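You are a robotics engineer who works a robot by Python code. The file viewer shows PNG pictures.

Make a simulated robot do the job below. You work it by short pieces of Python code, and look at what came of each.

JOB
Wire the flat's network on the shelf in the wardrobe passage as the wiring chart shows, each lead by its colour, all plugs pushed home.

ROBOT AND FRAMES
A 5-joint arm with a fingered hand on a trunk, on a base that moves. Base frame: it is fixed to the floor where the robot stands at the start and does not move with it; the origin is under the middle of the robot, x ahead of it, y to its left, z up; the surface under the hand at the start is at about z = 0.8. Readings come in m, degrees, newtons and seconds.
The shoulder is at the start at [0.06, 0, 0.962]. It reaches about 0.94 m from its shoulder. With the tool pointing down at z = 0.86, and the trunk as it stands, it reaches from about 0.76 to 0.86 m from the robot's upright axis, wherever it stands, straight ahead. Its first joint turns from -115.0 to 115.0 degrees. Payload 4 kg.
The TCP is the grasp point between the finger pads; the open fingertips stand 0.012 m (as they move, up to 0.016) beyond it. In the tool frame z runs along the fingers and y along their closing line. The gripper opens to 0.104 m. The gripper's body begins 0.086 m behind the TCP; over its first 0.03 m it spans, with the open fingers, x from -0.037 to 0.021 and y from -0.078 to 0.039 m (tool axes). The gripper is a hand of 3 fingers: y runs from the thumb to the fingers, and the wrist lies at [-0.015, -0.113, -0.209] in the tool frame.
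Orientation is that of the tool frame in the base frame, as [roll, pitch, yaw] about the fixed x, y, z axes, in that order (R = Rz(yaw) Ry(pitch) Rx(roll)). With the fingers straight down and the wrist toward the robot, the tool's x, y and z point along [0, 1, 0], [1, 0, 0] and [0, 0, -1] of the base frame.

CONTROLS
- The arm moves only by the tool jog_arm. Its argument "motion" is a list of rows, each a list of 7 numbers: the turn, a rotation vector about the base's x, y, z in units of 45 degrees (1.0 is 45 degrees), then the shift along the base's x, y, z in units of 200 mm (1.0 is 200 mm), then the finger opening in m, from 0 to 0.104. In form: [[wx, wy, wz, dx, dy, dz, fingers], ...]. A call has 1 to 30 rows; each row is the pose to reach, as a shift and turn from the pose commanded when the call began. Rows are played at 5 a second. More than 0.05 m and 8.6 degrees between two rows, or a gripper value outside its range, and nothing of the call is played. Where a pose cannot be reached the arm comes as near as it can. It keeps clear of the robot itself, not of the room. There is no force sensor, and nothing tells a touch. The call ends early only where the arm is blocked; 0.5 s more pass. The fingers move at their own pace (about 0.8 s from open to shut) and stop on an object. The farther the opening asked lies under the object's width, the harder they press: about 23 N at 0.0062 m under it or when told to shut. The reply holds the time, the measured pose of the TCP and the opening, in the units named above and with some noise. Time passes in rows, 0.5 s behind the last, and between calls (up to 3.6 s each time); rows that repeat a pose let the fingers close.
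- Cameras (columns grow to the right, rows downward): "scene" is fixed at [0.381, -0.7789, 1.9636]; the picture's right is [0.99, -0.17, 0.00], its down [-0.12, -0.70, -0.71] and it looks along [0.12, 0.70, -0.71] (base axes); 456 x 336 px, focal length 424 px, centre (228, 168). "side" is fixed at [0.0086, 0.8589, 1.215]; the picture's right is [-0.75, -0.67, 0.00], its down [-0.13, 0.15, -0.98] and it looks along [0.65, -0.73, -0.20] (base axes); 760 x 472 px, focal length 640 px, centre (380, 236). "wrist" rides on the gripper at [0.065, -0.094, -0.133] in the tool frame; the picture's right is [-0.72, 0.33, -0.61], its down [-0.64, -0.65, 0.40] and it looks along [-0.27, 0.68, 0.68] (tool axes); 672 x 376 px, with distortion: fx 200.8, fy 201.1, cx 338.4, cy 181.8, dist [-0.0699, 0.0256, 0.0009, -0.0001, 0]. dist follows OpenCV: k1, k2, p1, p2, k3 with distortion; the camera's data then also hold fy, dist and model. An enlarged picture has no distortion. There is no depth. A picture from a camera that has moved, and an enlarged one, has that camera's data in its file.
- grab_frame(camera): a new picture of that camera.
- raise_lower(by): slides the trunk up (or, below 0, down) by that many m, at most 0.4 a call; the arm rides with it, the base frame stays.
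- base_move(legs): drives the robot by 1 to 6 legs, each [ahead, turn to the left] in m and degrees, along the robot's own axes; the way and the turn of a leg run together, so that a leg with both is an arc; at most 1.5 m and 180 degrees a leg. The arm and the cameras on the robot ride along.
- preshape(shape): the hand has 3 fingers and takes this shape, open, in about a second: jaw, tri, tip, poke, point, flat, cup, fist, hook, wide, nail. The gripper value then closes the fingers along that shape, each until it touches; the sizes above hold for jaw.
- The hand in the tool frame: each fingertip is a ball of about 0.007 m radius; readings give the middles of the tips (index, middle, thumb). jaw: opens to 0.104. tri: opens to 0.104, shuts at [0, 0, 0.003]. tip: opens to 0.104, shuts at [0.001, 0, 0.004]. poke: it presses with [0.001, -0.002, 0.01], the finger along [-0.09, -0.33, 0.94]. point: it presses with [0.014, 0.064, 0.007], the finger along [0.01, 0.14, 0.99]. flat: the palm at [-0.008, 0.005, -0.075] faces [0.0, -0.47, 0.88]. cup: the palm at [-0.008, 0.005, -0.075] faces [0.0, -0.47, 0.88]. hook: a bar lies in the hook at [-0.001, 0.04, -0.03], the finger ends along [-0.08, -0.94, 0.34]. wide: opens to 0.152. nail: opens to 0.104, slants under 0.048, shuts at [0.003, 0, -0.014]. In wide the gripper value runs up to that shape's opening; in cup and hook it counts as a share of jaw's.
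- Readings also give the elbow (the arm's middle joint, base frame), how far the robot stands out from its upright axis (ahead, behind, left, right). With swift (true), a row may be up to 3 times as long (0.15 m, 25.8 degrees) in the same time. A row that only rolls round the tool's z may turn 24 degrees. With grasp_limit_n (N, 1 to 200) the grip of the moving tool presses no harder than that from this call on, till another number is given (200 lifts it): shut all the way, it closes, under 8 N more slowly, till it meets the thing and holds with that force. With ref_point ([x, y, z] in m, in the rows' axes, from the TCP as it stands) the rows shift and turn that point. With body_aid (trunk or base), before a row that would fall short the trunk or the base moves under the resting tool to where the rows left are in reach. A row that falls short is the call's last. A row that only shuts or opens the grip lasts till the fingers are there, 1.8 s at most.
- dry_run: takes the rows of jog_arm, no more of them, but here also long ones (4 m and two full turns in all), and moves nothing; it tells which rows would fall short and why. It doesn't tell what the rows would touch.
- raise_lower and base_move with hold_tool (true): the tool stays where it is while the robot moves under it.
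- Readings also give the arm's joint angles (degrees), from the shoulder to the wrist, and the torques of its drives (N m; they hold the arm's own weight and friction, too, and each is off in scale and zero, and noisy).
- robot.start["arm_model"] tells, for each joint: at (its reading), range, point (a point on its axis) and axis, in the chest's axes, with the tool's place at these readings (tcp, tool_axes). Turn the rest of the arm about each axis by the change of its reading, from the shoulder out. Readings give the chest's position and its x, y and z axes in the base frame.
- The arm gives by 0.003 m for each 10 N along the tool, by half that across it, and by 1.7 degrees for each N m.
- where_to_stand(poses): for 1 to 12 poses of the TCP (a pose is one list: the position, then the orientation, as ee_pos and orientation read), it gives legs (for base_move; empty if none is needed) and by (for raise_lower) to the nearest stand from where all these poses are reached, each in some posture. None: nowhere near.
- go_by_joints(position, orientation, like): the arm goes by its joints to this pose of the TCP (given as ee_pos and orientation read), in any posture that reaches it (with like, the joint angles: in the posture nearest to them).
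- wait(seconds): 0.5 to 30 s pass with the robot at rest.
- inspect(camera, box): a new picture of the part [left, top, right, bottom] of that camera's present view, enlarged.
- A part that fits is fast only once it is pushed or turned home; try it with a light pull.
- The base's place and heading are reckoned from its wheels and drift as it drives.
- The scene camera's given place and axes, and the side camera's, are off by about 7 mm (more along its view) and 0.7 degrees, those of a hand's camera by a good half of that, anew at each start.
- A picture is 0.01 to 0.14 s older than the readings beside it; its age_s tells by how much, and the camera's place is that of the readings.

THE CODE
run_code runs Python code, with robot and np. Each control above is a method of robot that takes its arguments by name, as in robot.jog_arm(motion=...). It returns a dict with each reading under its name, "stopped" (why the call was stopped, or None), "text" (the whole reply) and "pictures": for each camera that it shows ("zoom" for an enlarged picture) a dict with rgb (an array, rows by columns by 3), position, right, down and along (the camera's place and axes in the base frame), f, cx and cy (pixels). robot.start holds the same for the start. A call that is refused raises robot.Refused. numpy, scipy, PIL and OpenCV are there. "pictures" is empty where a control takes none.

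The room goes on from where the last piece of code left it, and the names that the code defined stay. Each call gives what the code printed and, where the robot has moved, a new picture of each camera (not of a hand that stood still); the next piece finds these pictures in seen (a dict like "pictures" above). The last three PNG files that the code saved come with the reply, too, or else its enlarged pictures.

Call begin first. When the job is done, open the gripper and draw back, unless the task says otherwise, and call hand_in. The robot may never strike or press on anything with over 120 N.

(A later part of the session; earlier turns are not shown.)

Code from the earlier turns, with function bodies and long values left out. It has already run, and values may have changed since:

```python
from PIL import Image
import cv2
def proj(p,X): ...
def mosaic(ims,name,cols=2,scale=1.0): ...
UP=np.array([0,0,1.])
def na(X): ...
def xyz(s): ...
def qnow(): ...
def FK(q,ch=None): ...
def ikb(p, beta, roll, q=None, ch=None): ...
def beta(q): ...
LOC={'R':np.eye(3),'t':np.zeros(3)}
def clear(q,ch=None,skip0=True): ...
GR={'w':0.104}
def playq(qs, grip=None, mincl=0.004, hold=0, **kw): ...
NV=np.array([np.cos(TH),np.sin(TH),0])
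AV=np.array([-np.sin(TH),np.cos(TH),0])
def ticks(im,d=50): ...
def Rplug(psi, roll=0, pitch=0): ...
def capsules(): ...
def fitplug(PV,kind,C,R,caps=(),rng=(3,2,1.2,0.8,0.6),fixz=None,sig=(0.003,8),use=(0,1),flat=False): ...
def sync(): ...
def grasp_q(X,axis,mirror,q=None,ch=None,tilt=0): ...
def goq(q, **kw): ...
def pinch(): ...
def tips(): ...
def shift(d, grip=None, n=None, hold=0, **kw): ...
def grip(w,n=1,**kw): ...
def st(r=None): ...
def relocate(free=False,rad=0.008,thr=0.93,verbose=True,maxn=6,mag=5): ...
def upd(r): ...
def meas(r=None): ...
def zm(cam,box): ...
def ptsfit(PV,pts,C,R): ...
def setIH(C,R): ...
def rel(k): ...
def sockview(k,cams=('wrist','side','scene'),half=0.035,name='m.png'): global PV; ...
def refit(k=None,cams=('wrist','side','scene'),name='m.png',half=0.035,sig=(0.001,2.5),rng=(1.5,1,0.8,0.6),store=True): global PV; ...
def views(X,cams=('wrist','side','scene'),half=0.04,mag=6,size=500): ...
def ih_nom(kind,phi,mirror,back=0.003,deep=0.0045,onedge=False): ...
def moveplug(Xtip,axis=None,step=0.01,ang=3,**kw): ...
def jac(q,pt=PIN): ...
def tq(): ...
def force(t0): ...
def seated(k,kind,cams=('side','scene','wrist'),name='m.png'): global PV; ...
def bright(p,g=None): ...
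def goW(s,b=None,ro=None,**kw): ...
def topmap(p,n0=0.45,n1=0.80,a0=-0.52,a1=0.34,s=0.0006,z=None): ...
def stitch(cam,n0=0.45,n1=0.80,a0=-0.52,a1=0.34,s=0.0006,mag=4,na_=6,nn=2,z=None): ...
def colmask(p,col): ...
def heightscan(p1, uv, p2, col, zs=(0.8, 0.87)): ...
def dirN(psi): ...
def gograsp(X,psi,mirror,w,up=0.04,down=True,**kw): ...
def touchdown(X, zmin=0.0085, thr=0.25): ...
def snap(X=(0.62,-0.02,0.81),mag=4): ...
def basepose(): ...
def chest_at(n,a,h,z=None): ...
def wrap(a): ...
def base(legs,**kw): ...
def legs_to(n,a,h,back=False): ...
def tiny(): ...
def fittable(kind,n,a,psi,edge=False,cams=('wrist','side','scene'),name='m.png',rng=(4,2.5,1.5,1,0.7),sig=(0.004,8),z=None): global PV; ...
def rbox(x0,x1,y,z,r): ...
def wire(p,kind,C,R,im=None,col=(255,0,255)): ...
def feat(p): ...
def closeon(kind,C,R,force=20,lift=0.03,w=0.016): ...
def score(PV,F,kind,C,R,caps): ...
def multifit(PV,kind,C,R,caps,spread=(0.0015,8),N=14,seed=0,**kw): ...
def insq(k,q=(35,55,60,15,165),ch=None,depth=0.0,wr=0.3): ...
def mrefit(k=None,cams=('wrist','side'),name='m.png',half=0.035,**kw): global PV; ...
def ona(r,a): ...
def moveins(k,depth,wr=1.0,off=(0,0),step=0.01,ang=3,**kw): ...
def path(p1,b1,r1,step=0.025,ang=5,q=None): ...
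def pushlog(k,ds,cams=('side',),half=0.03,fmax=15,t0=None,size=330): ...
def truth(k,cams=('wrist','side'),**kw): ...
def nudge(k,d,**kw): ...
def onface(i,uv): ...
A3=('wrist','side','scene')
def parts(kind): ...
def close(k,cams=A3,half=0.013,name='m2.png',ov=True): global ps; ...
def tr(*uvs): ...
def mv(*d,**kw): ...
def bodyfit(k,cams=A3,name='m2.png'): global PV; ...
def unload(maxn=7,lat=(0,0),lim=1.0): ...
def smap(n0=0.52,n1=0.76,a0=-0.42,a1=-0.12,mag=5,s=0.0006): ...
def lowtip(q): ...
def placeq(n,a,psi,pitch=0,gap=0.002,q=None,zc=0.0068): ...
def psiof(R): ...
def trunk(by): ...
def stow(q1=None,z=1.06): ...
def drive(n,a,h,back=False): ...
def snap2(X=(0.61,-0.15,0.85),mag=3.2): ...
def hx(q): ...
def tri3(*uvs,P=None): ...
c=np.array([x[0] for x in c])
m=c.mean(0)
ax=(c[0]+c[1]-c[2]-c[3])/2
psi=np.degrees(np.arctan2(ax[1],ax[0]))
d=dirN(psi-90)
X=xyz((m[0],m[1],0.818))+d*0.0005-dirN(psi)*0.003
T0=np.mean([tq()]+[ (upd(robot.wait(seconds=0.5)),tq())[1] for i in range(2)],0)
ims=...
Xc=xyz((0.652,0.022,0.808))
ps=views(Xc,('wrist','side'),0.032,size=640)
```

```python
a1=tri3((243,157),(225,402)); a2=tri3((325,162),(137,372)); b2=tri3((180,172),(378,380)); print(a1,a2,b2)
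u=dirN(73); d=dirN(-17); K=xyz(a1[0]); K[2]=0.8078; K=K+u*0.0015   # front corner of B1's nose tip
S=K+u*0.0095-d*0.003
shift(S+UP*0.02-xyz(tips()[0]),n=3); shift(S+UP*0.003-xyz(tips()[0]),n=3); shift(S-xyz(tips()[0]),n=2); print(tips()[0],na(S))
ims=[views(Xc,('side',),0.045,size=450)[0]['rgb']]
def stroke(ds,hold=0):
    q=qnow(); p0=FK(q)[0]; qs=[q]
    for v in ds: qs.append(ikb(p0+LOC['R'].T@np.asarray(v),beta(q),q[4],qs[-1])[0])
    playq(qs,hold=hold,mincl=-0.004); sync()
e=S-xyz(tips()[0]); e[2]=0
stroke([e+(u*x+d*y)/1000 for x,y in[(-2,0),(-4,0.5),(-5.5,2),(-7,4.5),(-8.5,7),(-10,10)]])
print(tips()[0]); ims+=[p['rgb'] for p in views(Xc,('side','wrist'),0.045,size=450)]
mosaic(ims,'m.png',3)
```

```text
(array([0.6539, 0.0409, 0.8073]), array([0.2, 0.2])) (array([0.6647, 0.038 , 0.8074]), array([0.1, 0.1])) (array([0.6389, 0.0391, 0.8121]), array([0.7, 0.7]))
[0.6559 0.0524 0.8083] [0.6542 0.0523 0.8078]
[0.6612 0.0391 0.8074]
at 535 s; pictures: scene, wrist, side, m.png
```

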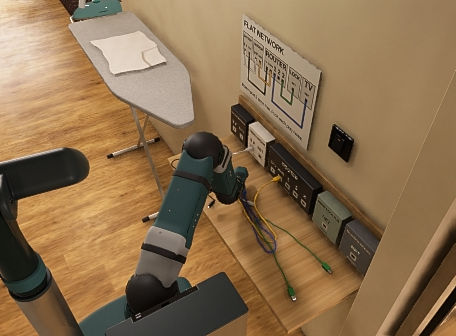

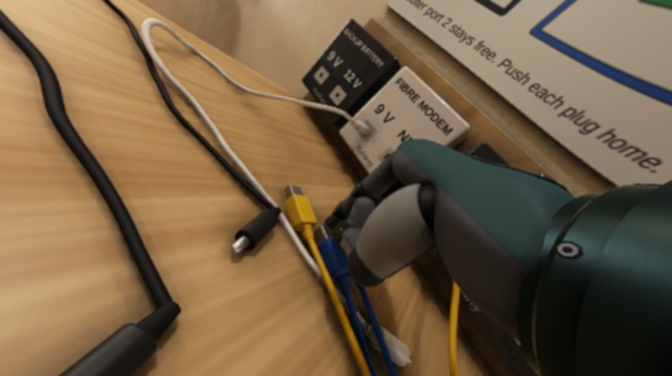

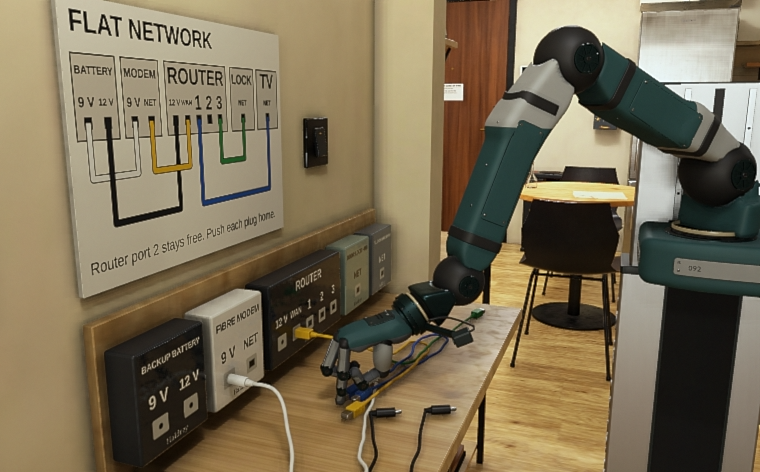

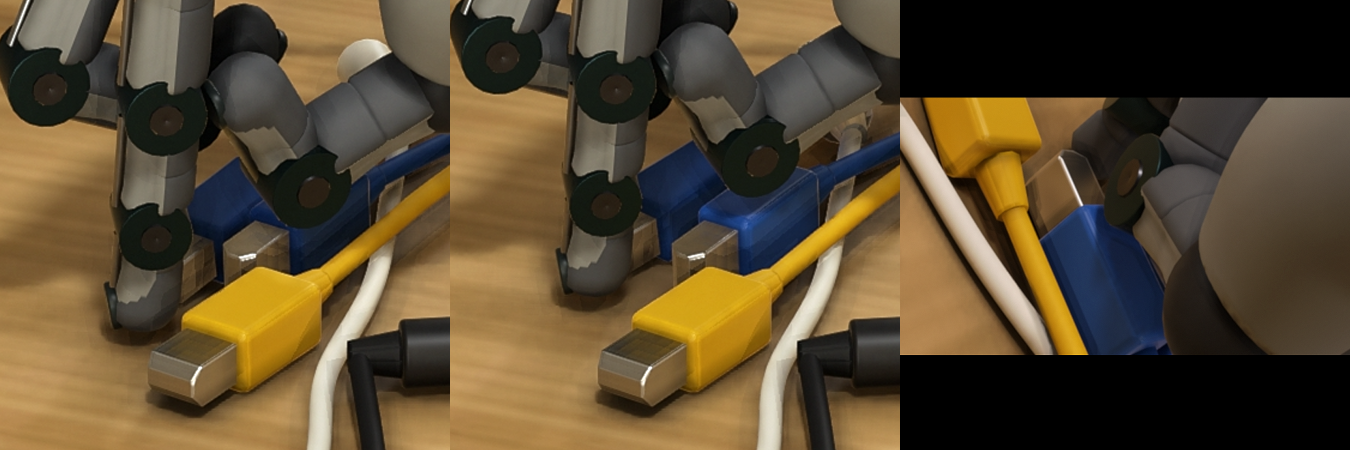

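```python
stroke([(u*x+d*y)/1000 for x,y in[(-1.5,3),(-3,6),(-4.5,9),(-6,12)]])
shift(u*0.003+UP*0.004,n=1); shift(UP*0.025+dirN(30)*0.015,n=3)
Xc=xyz((0.658,0.012,0.808))
ps=views(Xc,('wrist','side'),0.04,size=640); mosaic([ticks(np.asarray(p['rgb']).copy()) for p in ps],'m.png',2)
```

```text
at 538 s; pictures: scene, wrist, side, m.png
```

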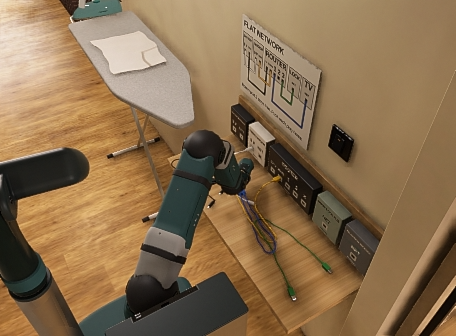

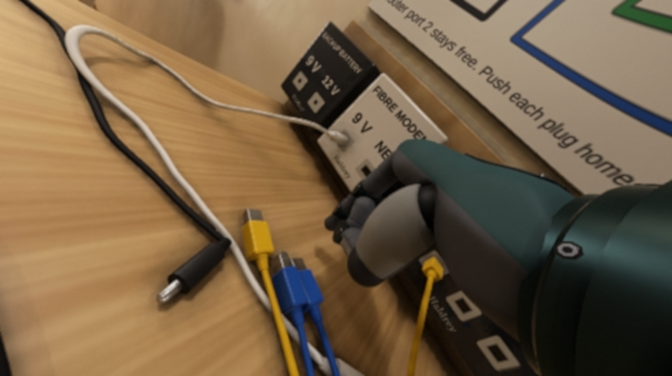

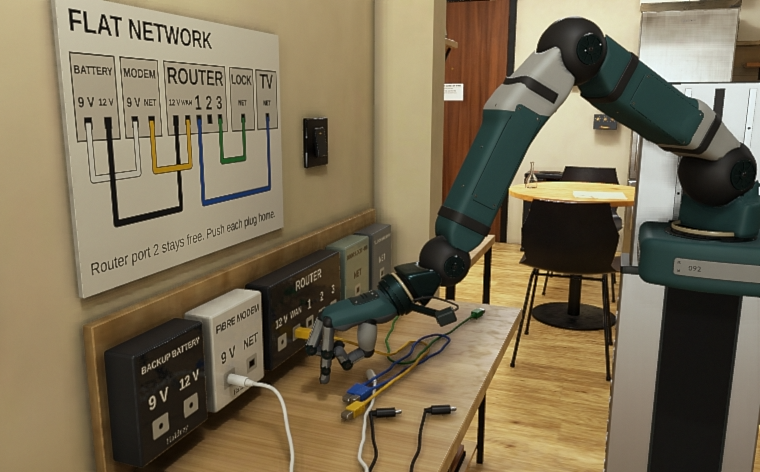

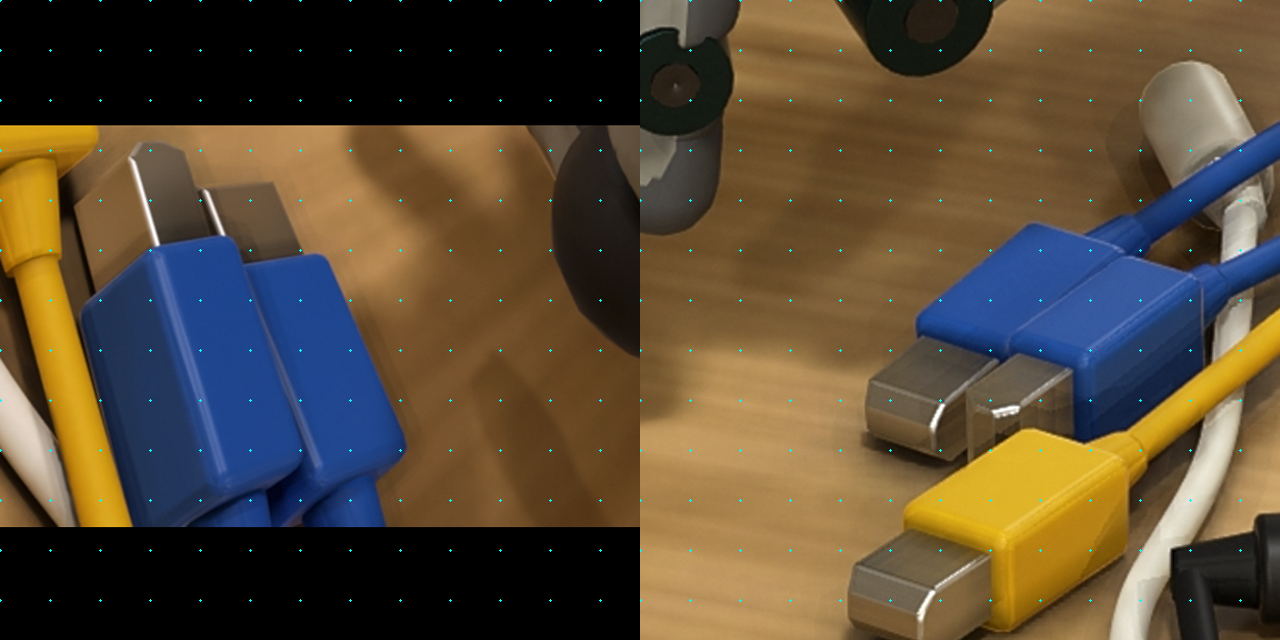

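```python
shift(UP*0.08,n=4)
upd(robot.preshape(shape='tip')); GR['w']=0.04; sync()
stow(70); print(basepose())
drive(0.035,-0.14,62)
goW((0.62,0.02,0.93),60,20)
relocate(thr=0.86,free=True,rad=0.02,mag=3.5); relocate(thr=0.86); print(basepose(),qnow()); tiny()
```

```text
[ 0.1703 -0.4406 90.1064]
[[  0.    24.12]
 [  0.33   0.  ]
 [  0.   -52.23]]
base [ 0.038 -0.133 62.016] dt 5.7  []
reloc ['MN', 'R12', 'B12', 'B9'] d(n,a,z) mm [-2.3 -6.2  0.3] rot [ 0.02  0.   -0.02] res mm 0.03
reloc ['MN', 'R12', 'B12', 'B9'] d(n,a,z) mm [-0.  -0.1  0. ] rot [0.02 0.01 0.  ] res mm 0.04
[ 0.0361 -0.1388 62.0058] [ 54.4  30.3 107.3  12.5  20.1]
at 554 s; pictures: scene, wrist, side, t.png
```

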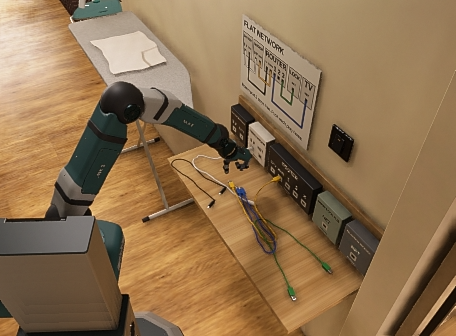

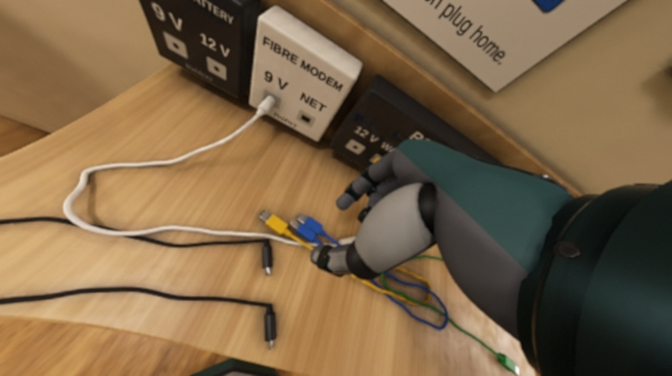

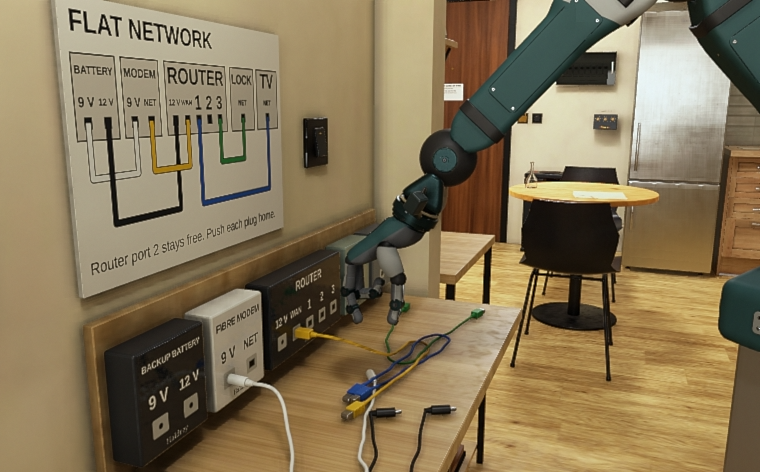

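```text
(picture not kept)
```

```python
Xs=xyz((0.635,-0.02,0.809))
gograsp(Xs,78,False,0.014,up=0.05,down=False)
relocate(thr=0.86)
ps=views(Xs+AV*0.005,A3,0.04,size=620); mosaic([ticks(np.asarray(p['rgb']).copy()) for p in ps],'m.png',3)
```

```text
q [ 58.2  45.3 110.3 -14.2  19.9] phi 12.3 err 0.00 (np.float64(0.0383), 'h1', 'shelf')
reloc ['R12', 'MN', 'B12'] d(n,a,z) mm [ 0.7 -0.7 -0.4] rot [-0.01  0.01 -0.02] res mm 0.01
at 555 s; pictures: scene, wrist, side, m.png
```

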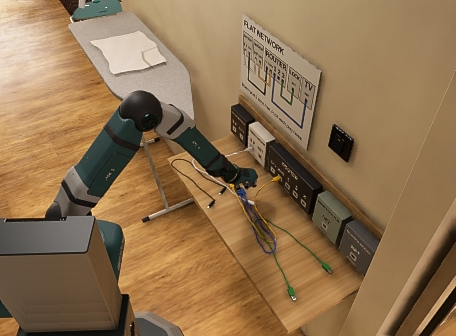

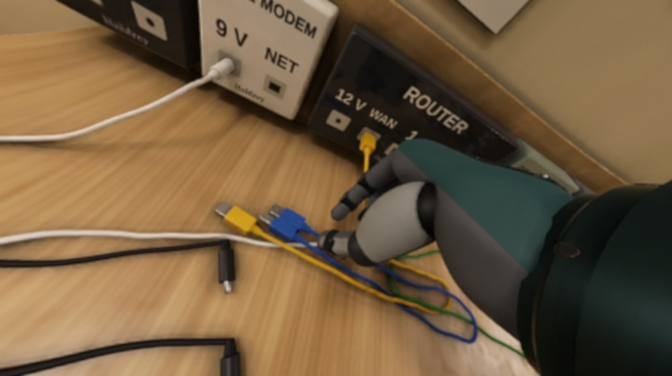

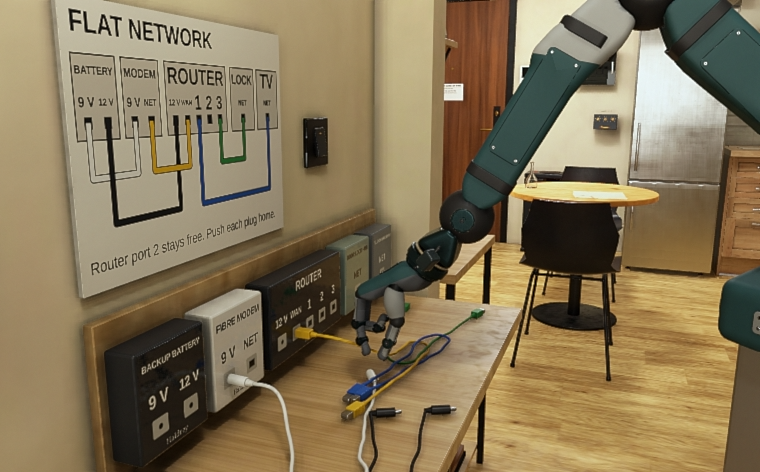

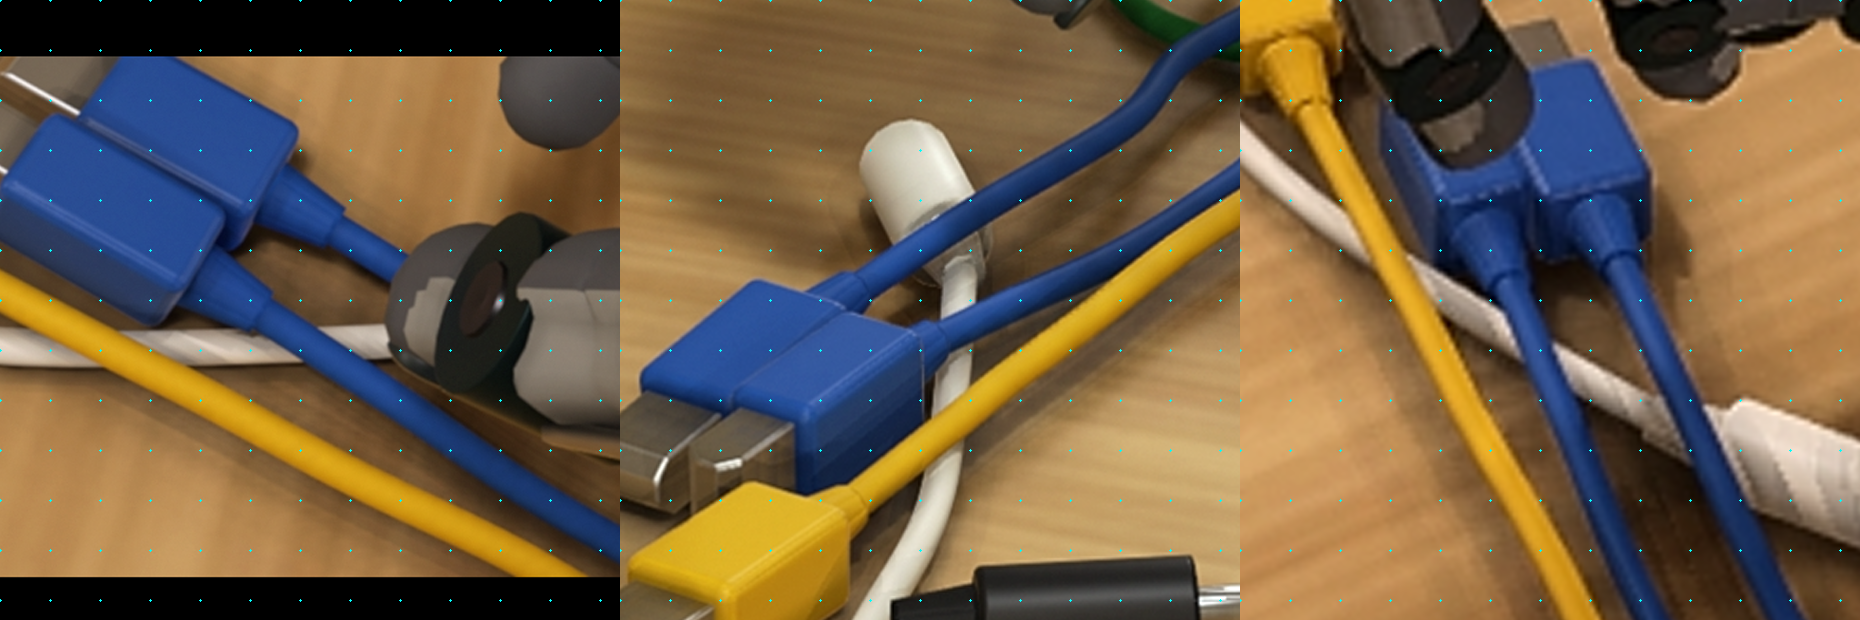

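```python
t1=tri3((337,228),(241,283),(381,258)); t2=tri3((262,312),(319,336),(271,280)); print(t1,t2)
print('B1 at white',tri3(None,(335,222),(462,430)))
print('W1 shoulder',tri3(None,(335,245),(490,455)))
print('B1 further',tri3(None,(510,110),None) if False else '')
```

```text
(array([ 0.6453, -0.0147,  0.8119]), array([0.3, 1. , 0.9])) (array([ 0.6323, -0.0088,  0.8093]), array([0.3, 1.1, 0.9]))
B1 at white (array([ 0.6416, -0.0418,  0.8086]), array([0.3, 0.3]))
W1 shoulder (array([ 0.6435, -0.0445,  0.8044]), array([0.6, 0.6]))
B1 further
at 555 s; pictures: none, as the robot has not moved
```

```python
Xs=xyz((0.648,-0.0235,0.815))
gograsp(Xs,78,False,0.014,up=0.025)
print(tips())
e=xyz((0.6345,-0.021,0.8165))-xyz(tips()[1]); shift(e,n=4); print(tips())
ims=[p['rgb'] for p in views(Xs,('side','wrist'),0.03,size=450)]
e=xyz((0.640,-0.022,0.812))-xyz(tips()[1]); stroke([e*[0.5,0.5,0.2],e*[1,1,0.5],e]); print(tips())
ims+=[p['rgb'] for p in views(Xs,('side','wrist'),0.03,size=450)]
mosaic(ims,'m.png',4)
```

```text
q [ 58.7  45.5 107.8 -11.7  19.4] phi 12.0 err 0.00 (np.float64(0.0436), 'h1', 'shelf')
[[ 0.66   -0.0259  0.8255]
 [ 0.6308 -0.0216  0.8261]]
[[ 0.6644 -0.0242  0.8165]
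 [ 0.6353 -0.0199  0.8172]]
[[ 0.6692 -0.0267  0.8119]
 [ 0.6401 -0.0223  0.8126]]
at 559 s; pictures: scene, wrist, side, m.png
```

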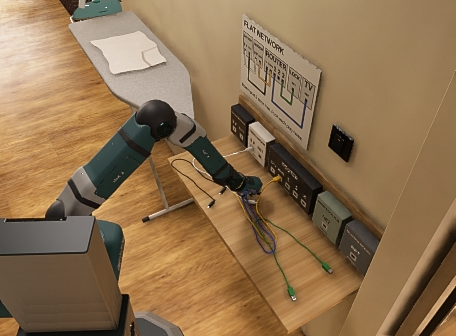

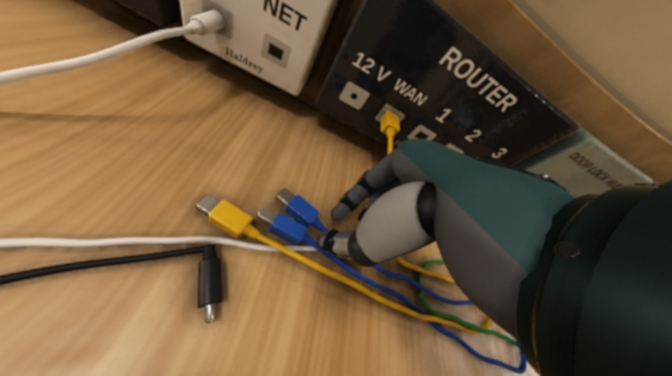

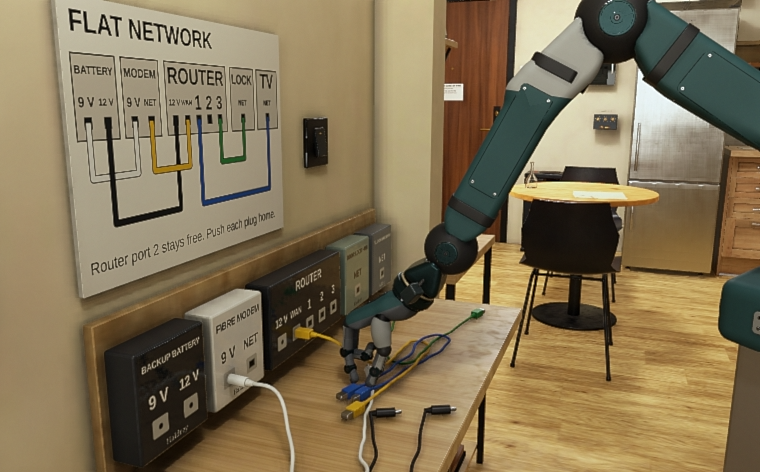

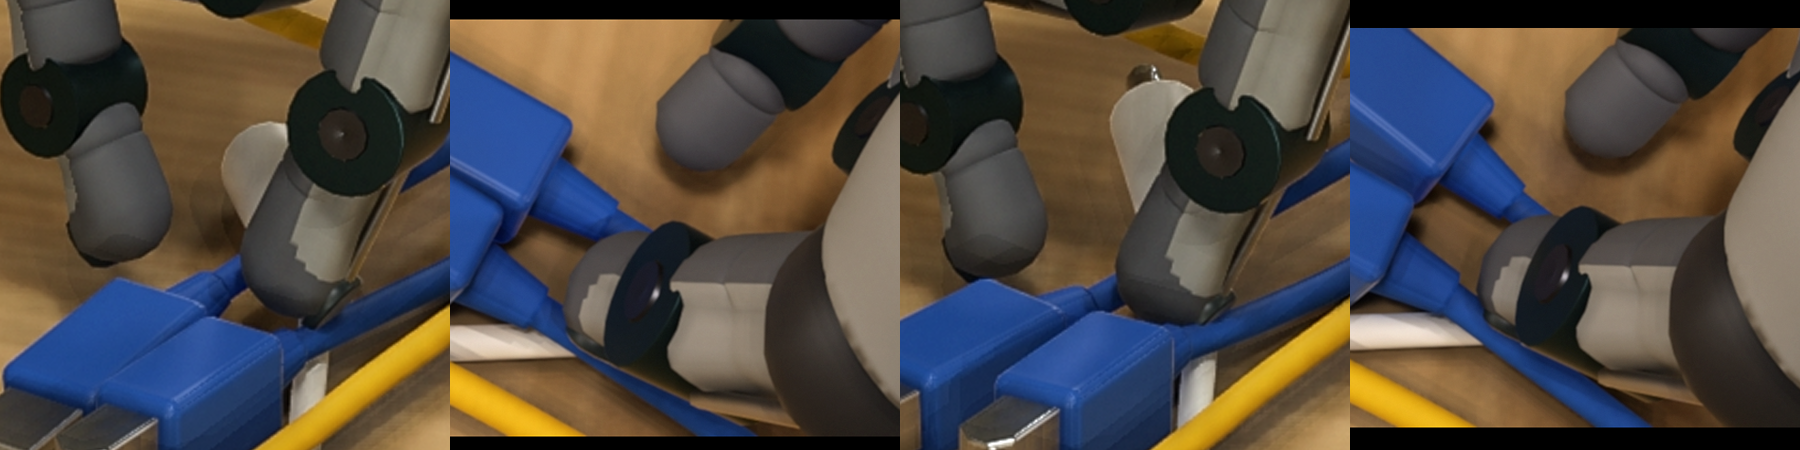

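```python
ps=views(Xs,A3,0.025,size=600); ims=[]
for p in ps:
    im=np.asarray(p['rgb']).copy()
    for t in tips():
        X=xyz(t); uv=proj(p,X); cv2.circle(im,(int(uv[0]),int(uv[1])),int(0.007*p['f']/((X-p['position'])@p['along'])),(255,0,255),1)
    ims.append(ticks(im))
mosaic(ims,'m.png',3); st()
```

```text
pinch [ 0.6559 -0.0249  0.8109] w 0.0166 tips [[1.3, 13.5, 3.8], [-0.4, -15.9, 2.9]] tq [  0.08 -13.22  -5.59  -0.8    0.  ]
at 560 s; pictures: m.png
```

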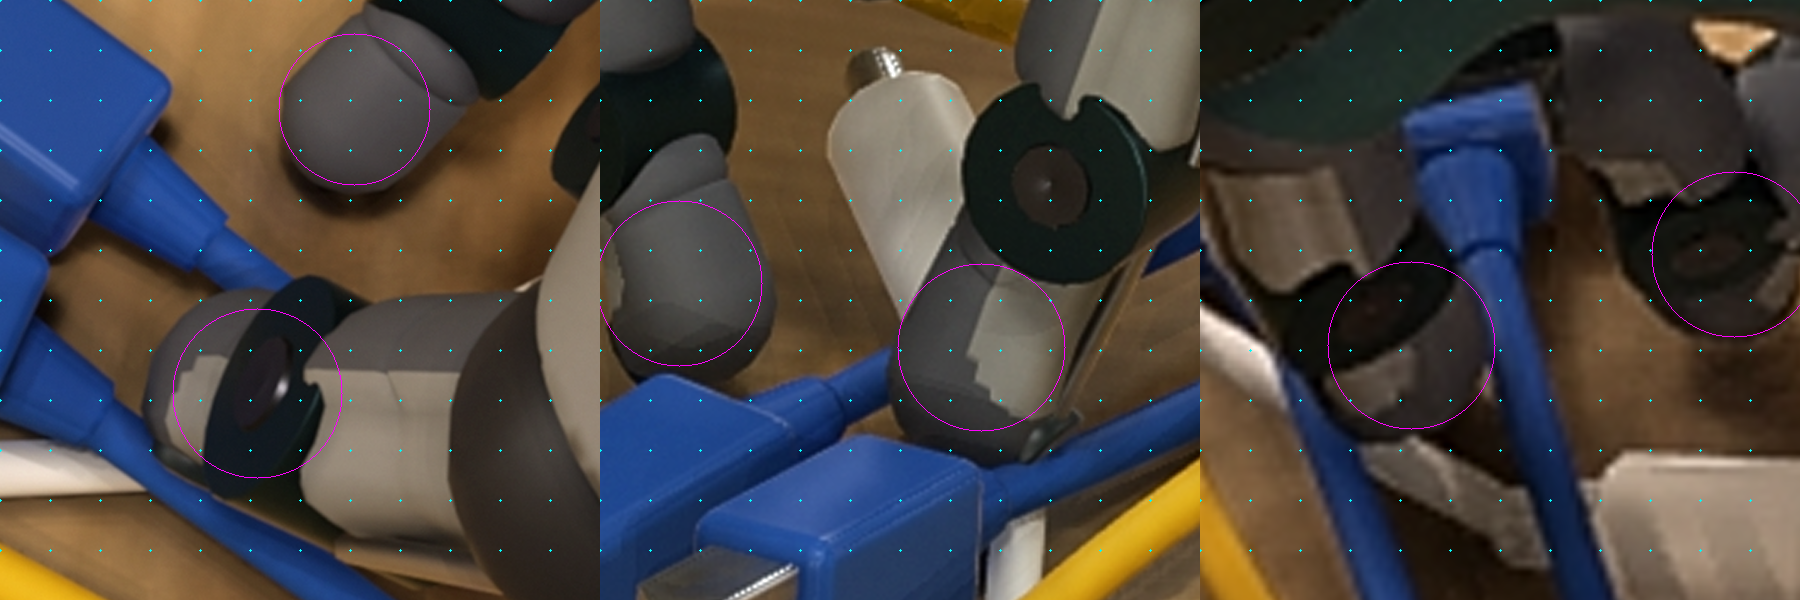

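```python
shift(-UP*0.001-NV*0.0005); grip(0.0,3,grasp_limit_n=8); st()
ims=[p['rgb'] for p in views(Xs,('side',),0.04,size=500)]
shift(UP*0.015,n=4); st()
ims+=[p['rgb'] for p in views(Xs+UP*0.01,('side','wrist'),0.04,size=500)]
mosaic(ims,'m.png',3)
```

```text
pinch [ 0.6527 -0.024   0.809 ] w 0.0096 tips [[1.6, 7.2, 2.1], [1.7, -8.6, 2.3]] tq [ -0.34 -12.96  -5.82  -0.81  -0.01] 
pinch [ 0.6549 -0.0247  0.8237] w 0.0096 tips [[1.6, 7.2, 2.1], [1.7, -8.6, 2.3]] tq [ -0.25 -12.6   -5.89  -0.78  -0.01]
at 564 s; pictures: scene, wrist, side, m.png
```

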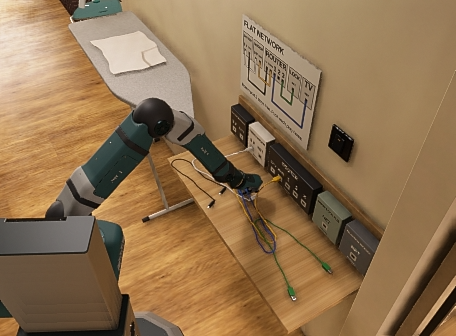

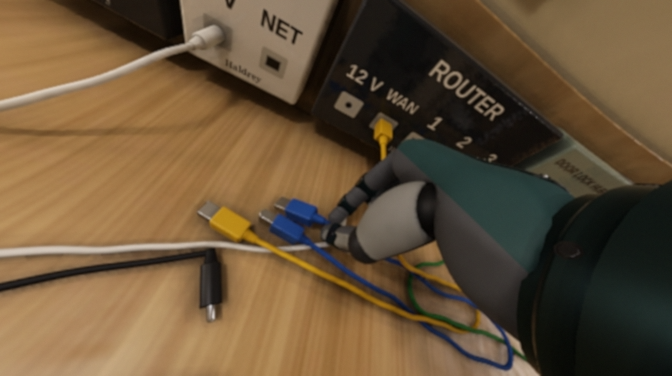

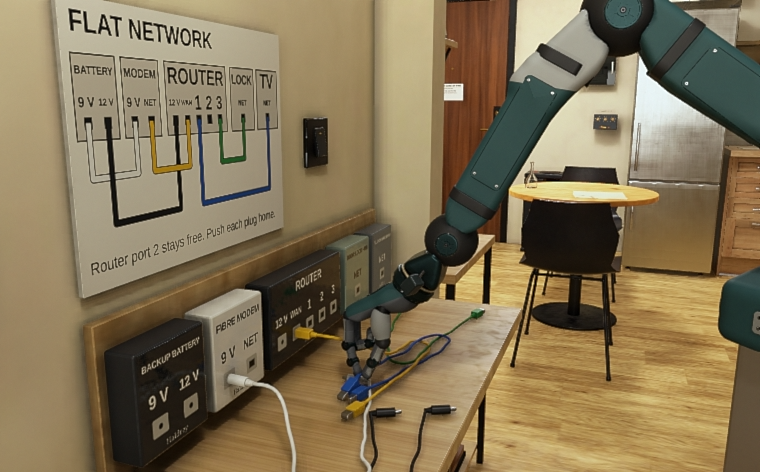

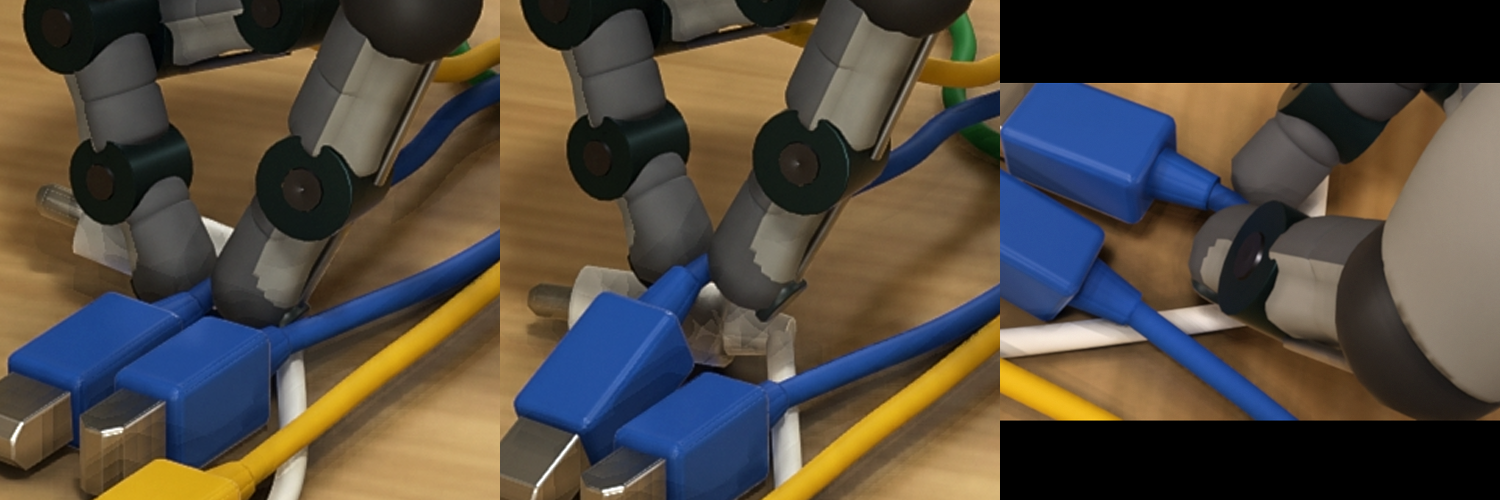

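```python
shift(UP*0.04+AV*0.012,n=8)
q,phi,e=grasp_q(xyz((0.70,0.03,0.864)),dirN(62),False); print(q,phi,e,clear(q))
goq(q,step=0.008,ang=3); sync(); st()
ps=views(xyz((0.70,0.035,0.835)),A3,0.05,size=560); mosaic([ticks(np.asarray(p['rgb']).copy()) for p in ps],'m.png',3)
```

```text
[ 55.0618  44.7304 104.4717 -16.4419  45.8142] 31.90221297916597 3.879577762429097e-13 (np.float64(0.0473), 'h1', 'dev')
pinch [0.6998 0.0283 0.8649] w 0.0096 tips [[1.6, 7.2, 2.1], [1.7, -8.6, 2.3]] tq [ -0.76 -13.73  -6.36  -1.13   0.  ]
at 570 s; pictures: scene, wrist, side, m.png
```

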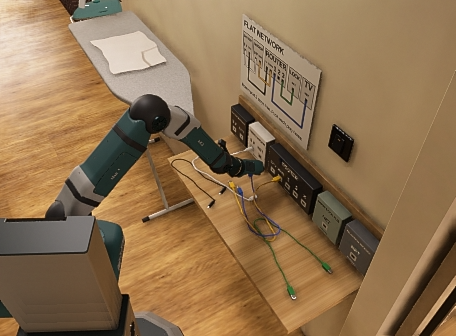

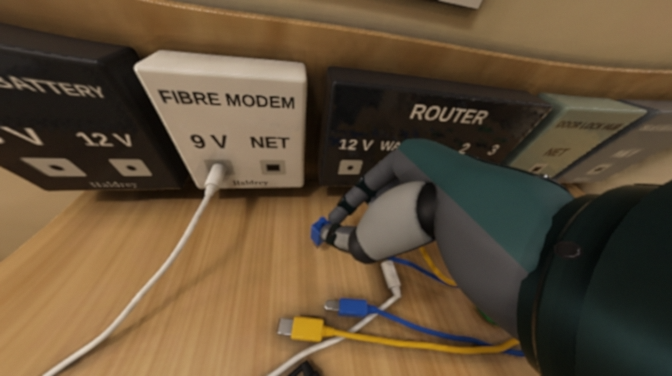

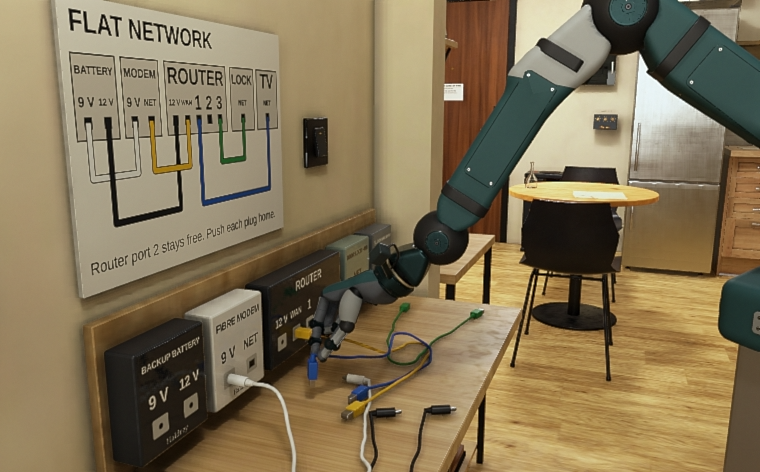

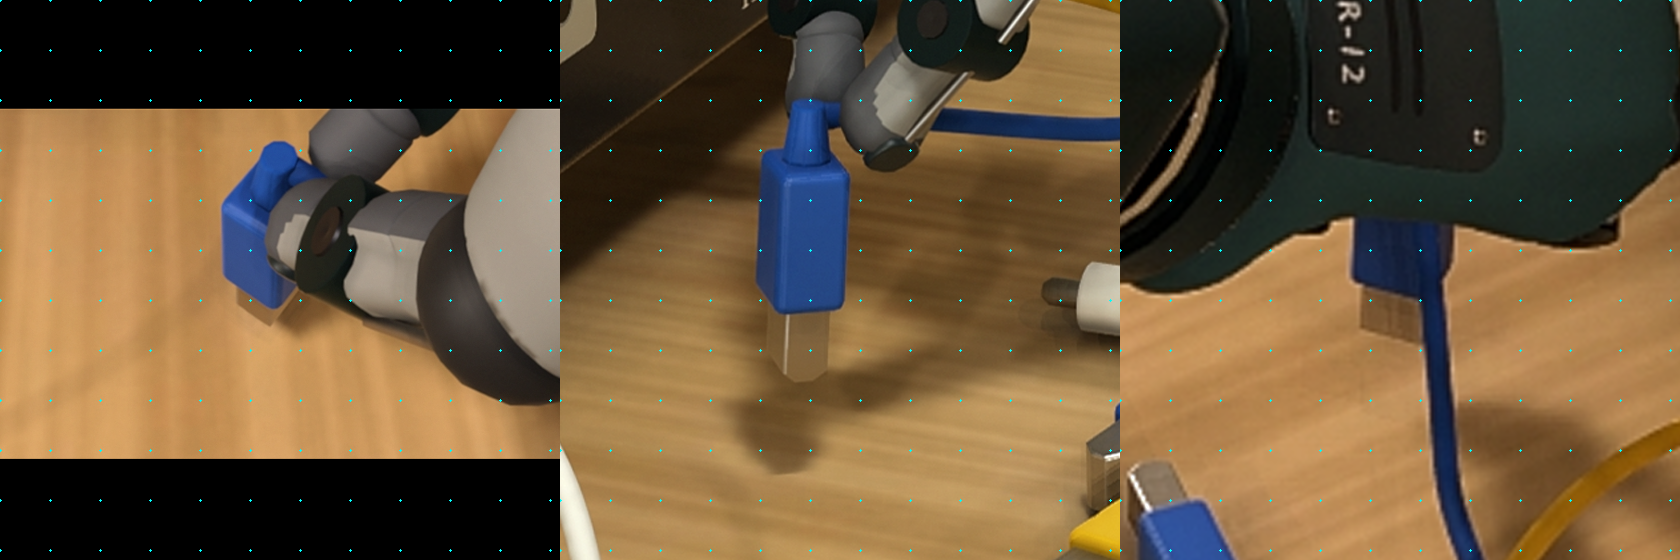

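```python
J=tri3((280,155),(247,102),None); print('joint',J)
b1=tri3((275,310),(220,313),None); b2=tri3((223,277),(197,285),None); print(b1,b2)
t1=tri3((222,207),(202,155),None); print(t1)
C=xyz(J[0])-UP*0.021
best=[]
for psi in (20,35,50):
    C2,R2,ims=fitplug(ps,'net',C,Rplug(psi,0,89),capsules(),rng=(2.5,1.5,1,0.7),sig=(0.003,12),use=(0,1,2))
    z=na(R2[:,2]); print(psi,np.round(na(C2),4),'wide normal heading',np.degrees(np.arctan2(z[1],z[0])),np.round(na(R2[:,0]),2))
mosaic(ims,'m.png',3)
```

```text
joint (array([0.7045, 0.0375, 0.8691]), array([0., 0.]))
(array([0.705 , 0.0367, 0.8262]), array([6.1, 6.1])) (array([0.7061, 0.0461, 0.8356]), array([4.7, 4.7]))
(array([0.7048, 0.0473, 0.8609]), array([3.9, 3.9]))
20 [0.7072 0.0345 0.8446] wide normal heading 6.812240162268634 [-0.07  0.27 -0.96]
35 [0.7065 0.0362 0.8446] wide normal heading 45.38993578526868 [ 0.1  -0.06 -0.99]
50 [0.706  0.0372 0.8445] wide normal heading 45.35089757249424 [ 0.02  0.1  -1.  ]
at 570 s; pictures: m.png
```

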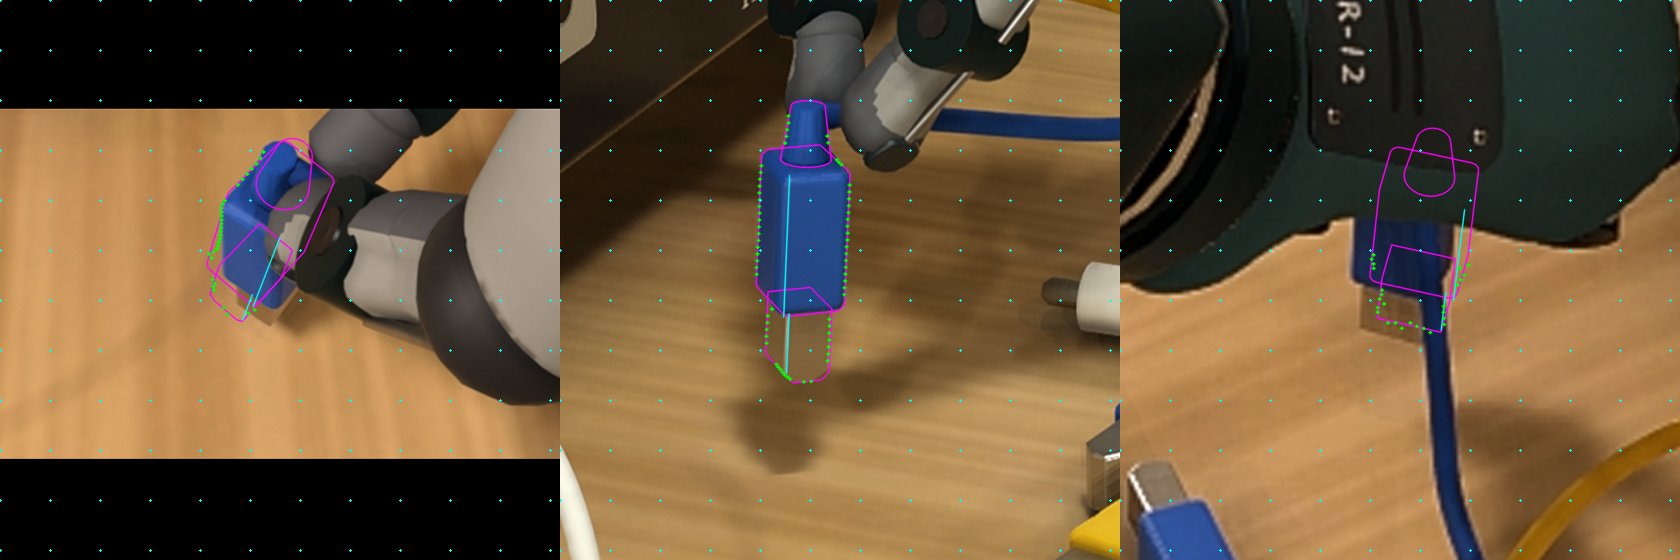

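```python
shift(NV*0.016+AV*0.012-UP*0.012,n=4)
u=dirN(30); z0=pinch()[2]-0.8415
ds=[-UP*z0*0.5,-UP*z0-u*0.002]
for th in (80,70,60,50,40,30,20): ds.append(-UP*z0-u*(0.047*np.cos(np.radians(th))+0.002)-UP*0.047*(1-np.sin(np.radians(th))))
stroke(ds); st()
Xc=xyz((0.695,0.035,0.81))
ps=views(Xc,A3,0.05,size=560); mosaic([ticks(np.asarray(p['rgb']).copy()) for p in ps],'m.png',3)
```

```text
pinch [0.676  0.0175 0.8106] w 0.0053 tips [[1.0, 7.6, 3.0], [-0.3, -8.8, 2.9]] tq [ -0.22 -13.3   -5.54  -0.86  -0.06]
at 577 s; pictures: scene, wrist, side, m.png
```

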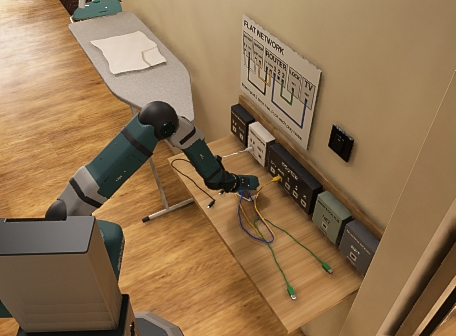

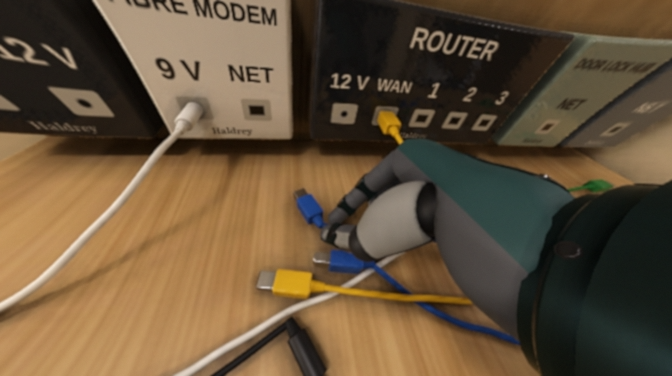

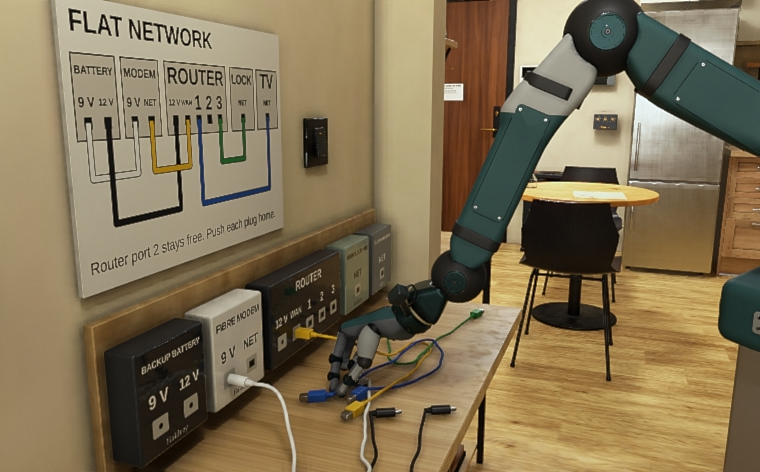

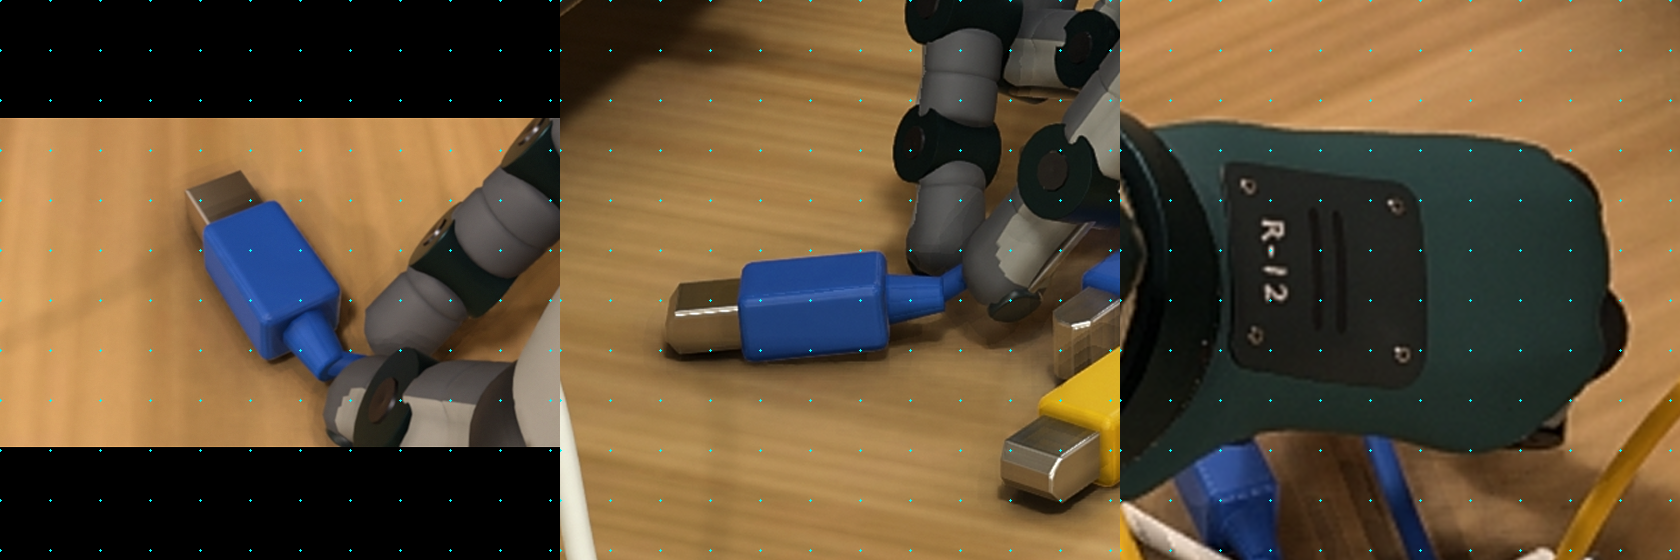

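```python
shift(-UP*0.001); grip(0.016,5); shift(UP*0.05-dirN(62)*0.01,n=6)
goW((0.62,-0.10,0.96),72,-20)
relocate(thr=0.86)
im=stitch('wrist'); Image.fromarray(im).save('map.png')
```

```text
reloc ['R12', 'R1', 'MN', 'TV'] d(n,a,z) mm [-0.3  1.2 -0.7] rot [ 0.01  0.03 -0.06] res mm 0.06
at 585 s; pictures: scene, wrist, side, map.png
```

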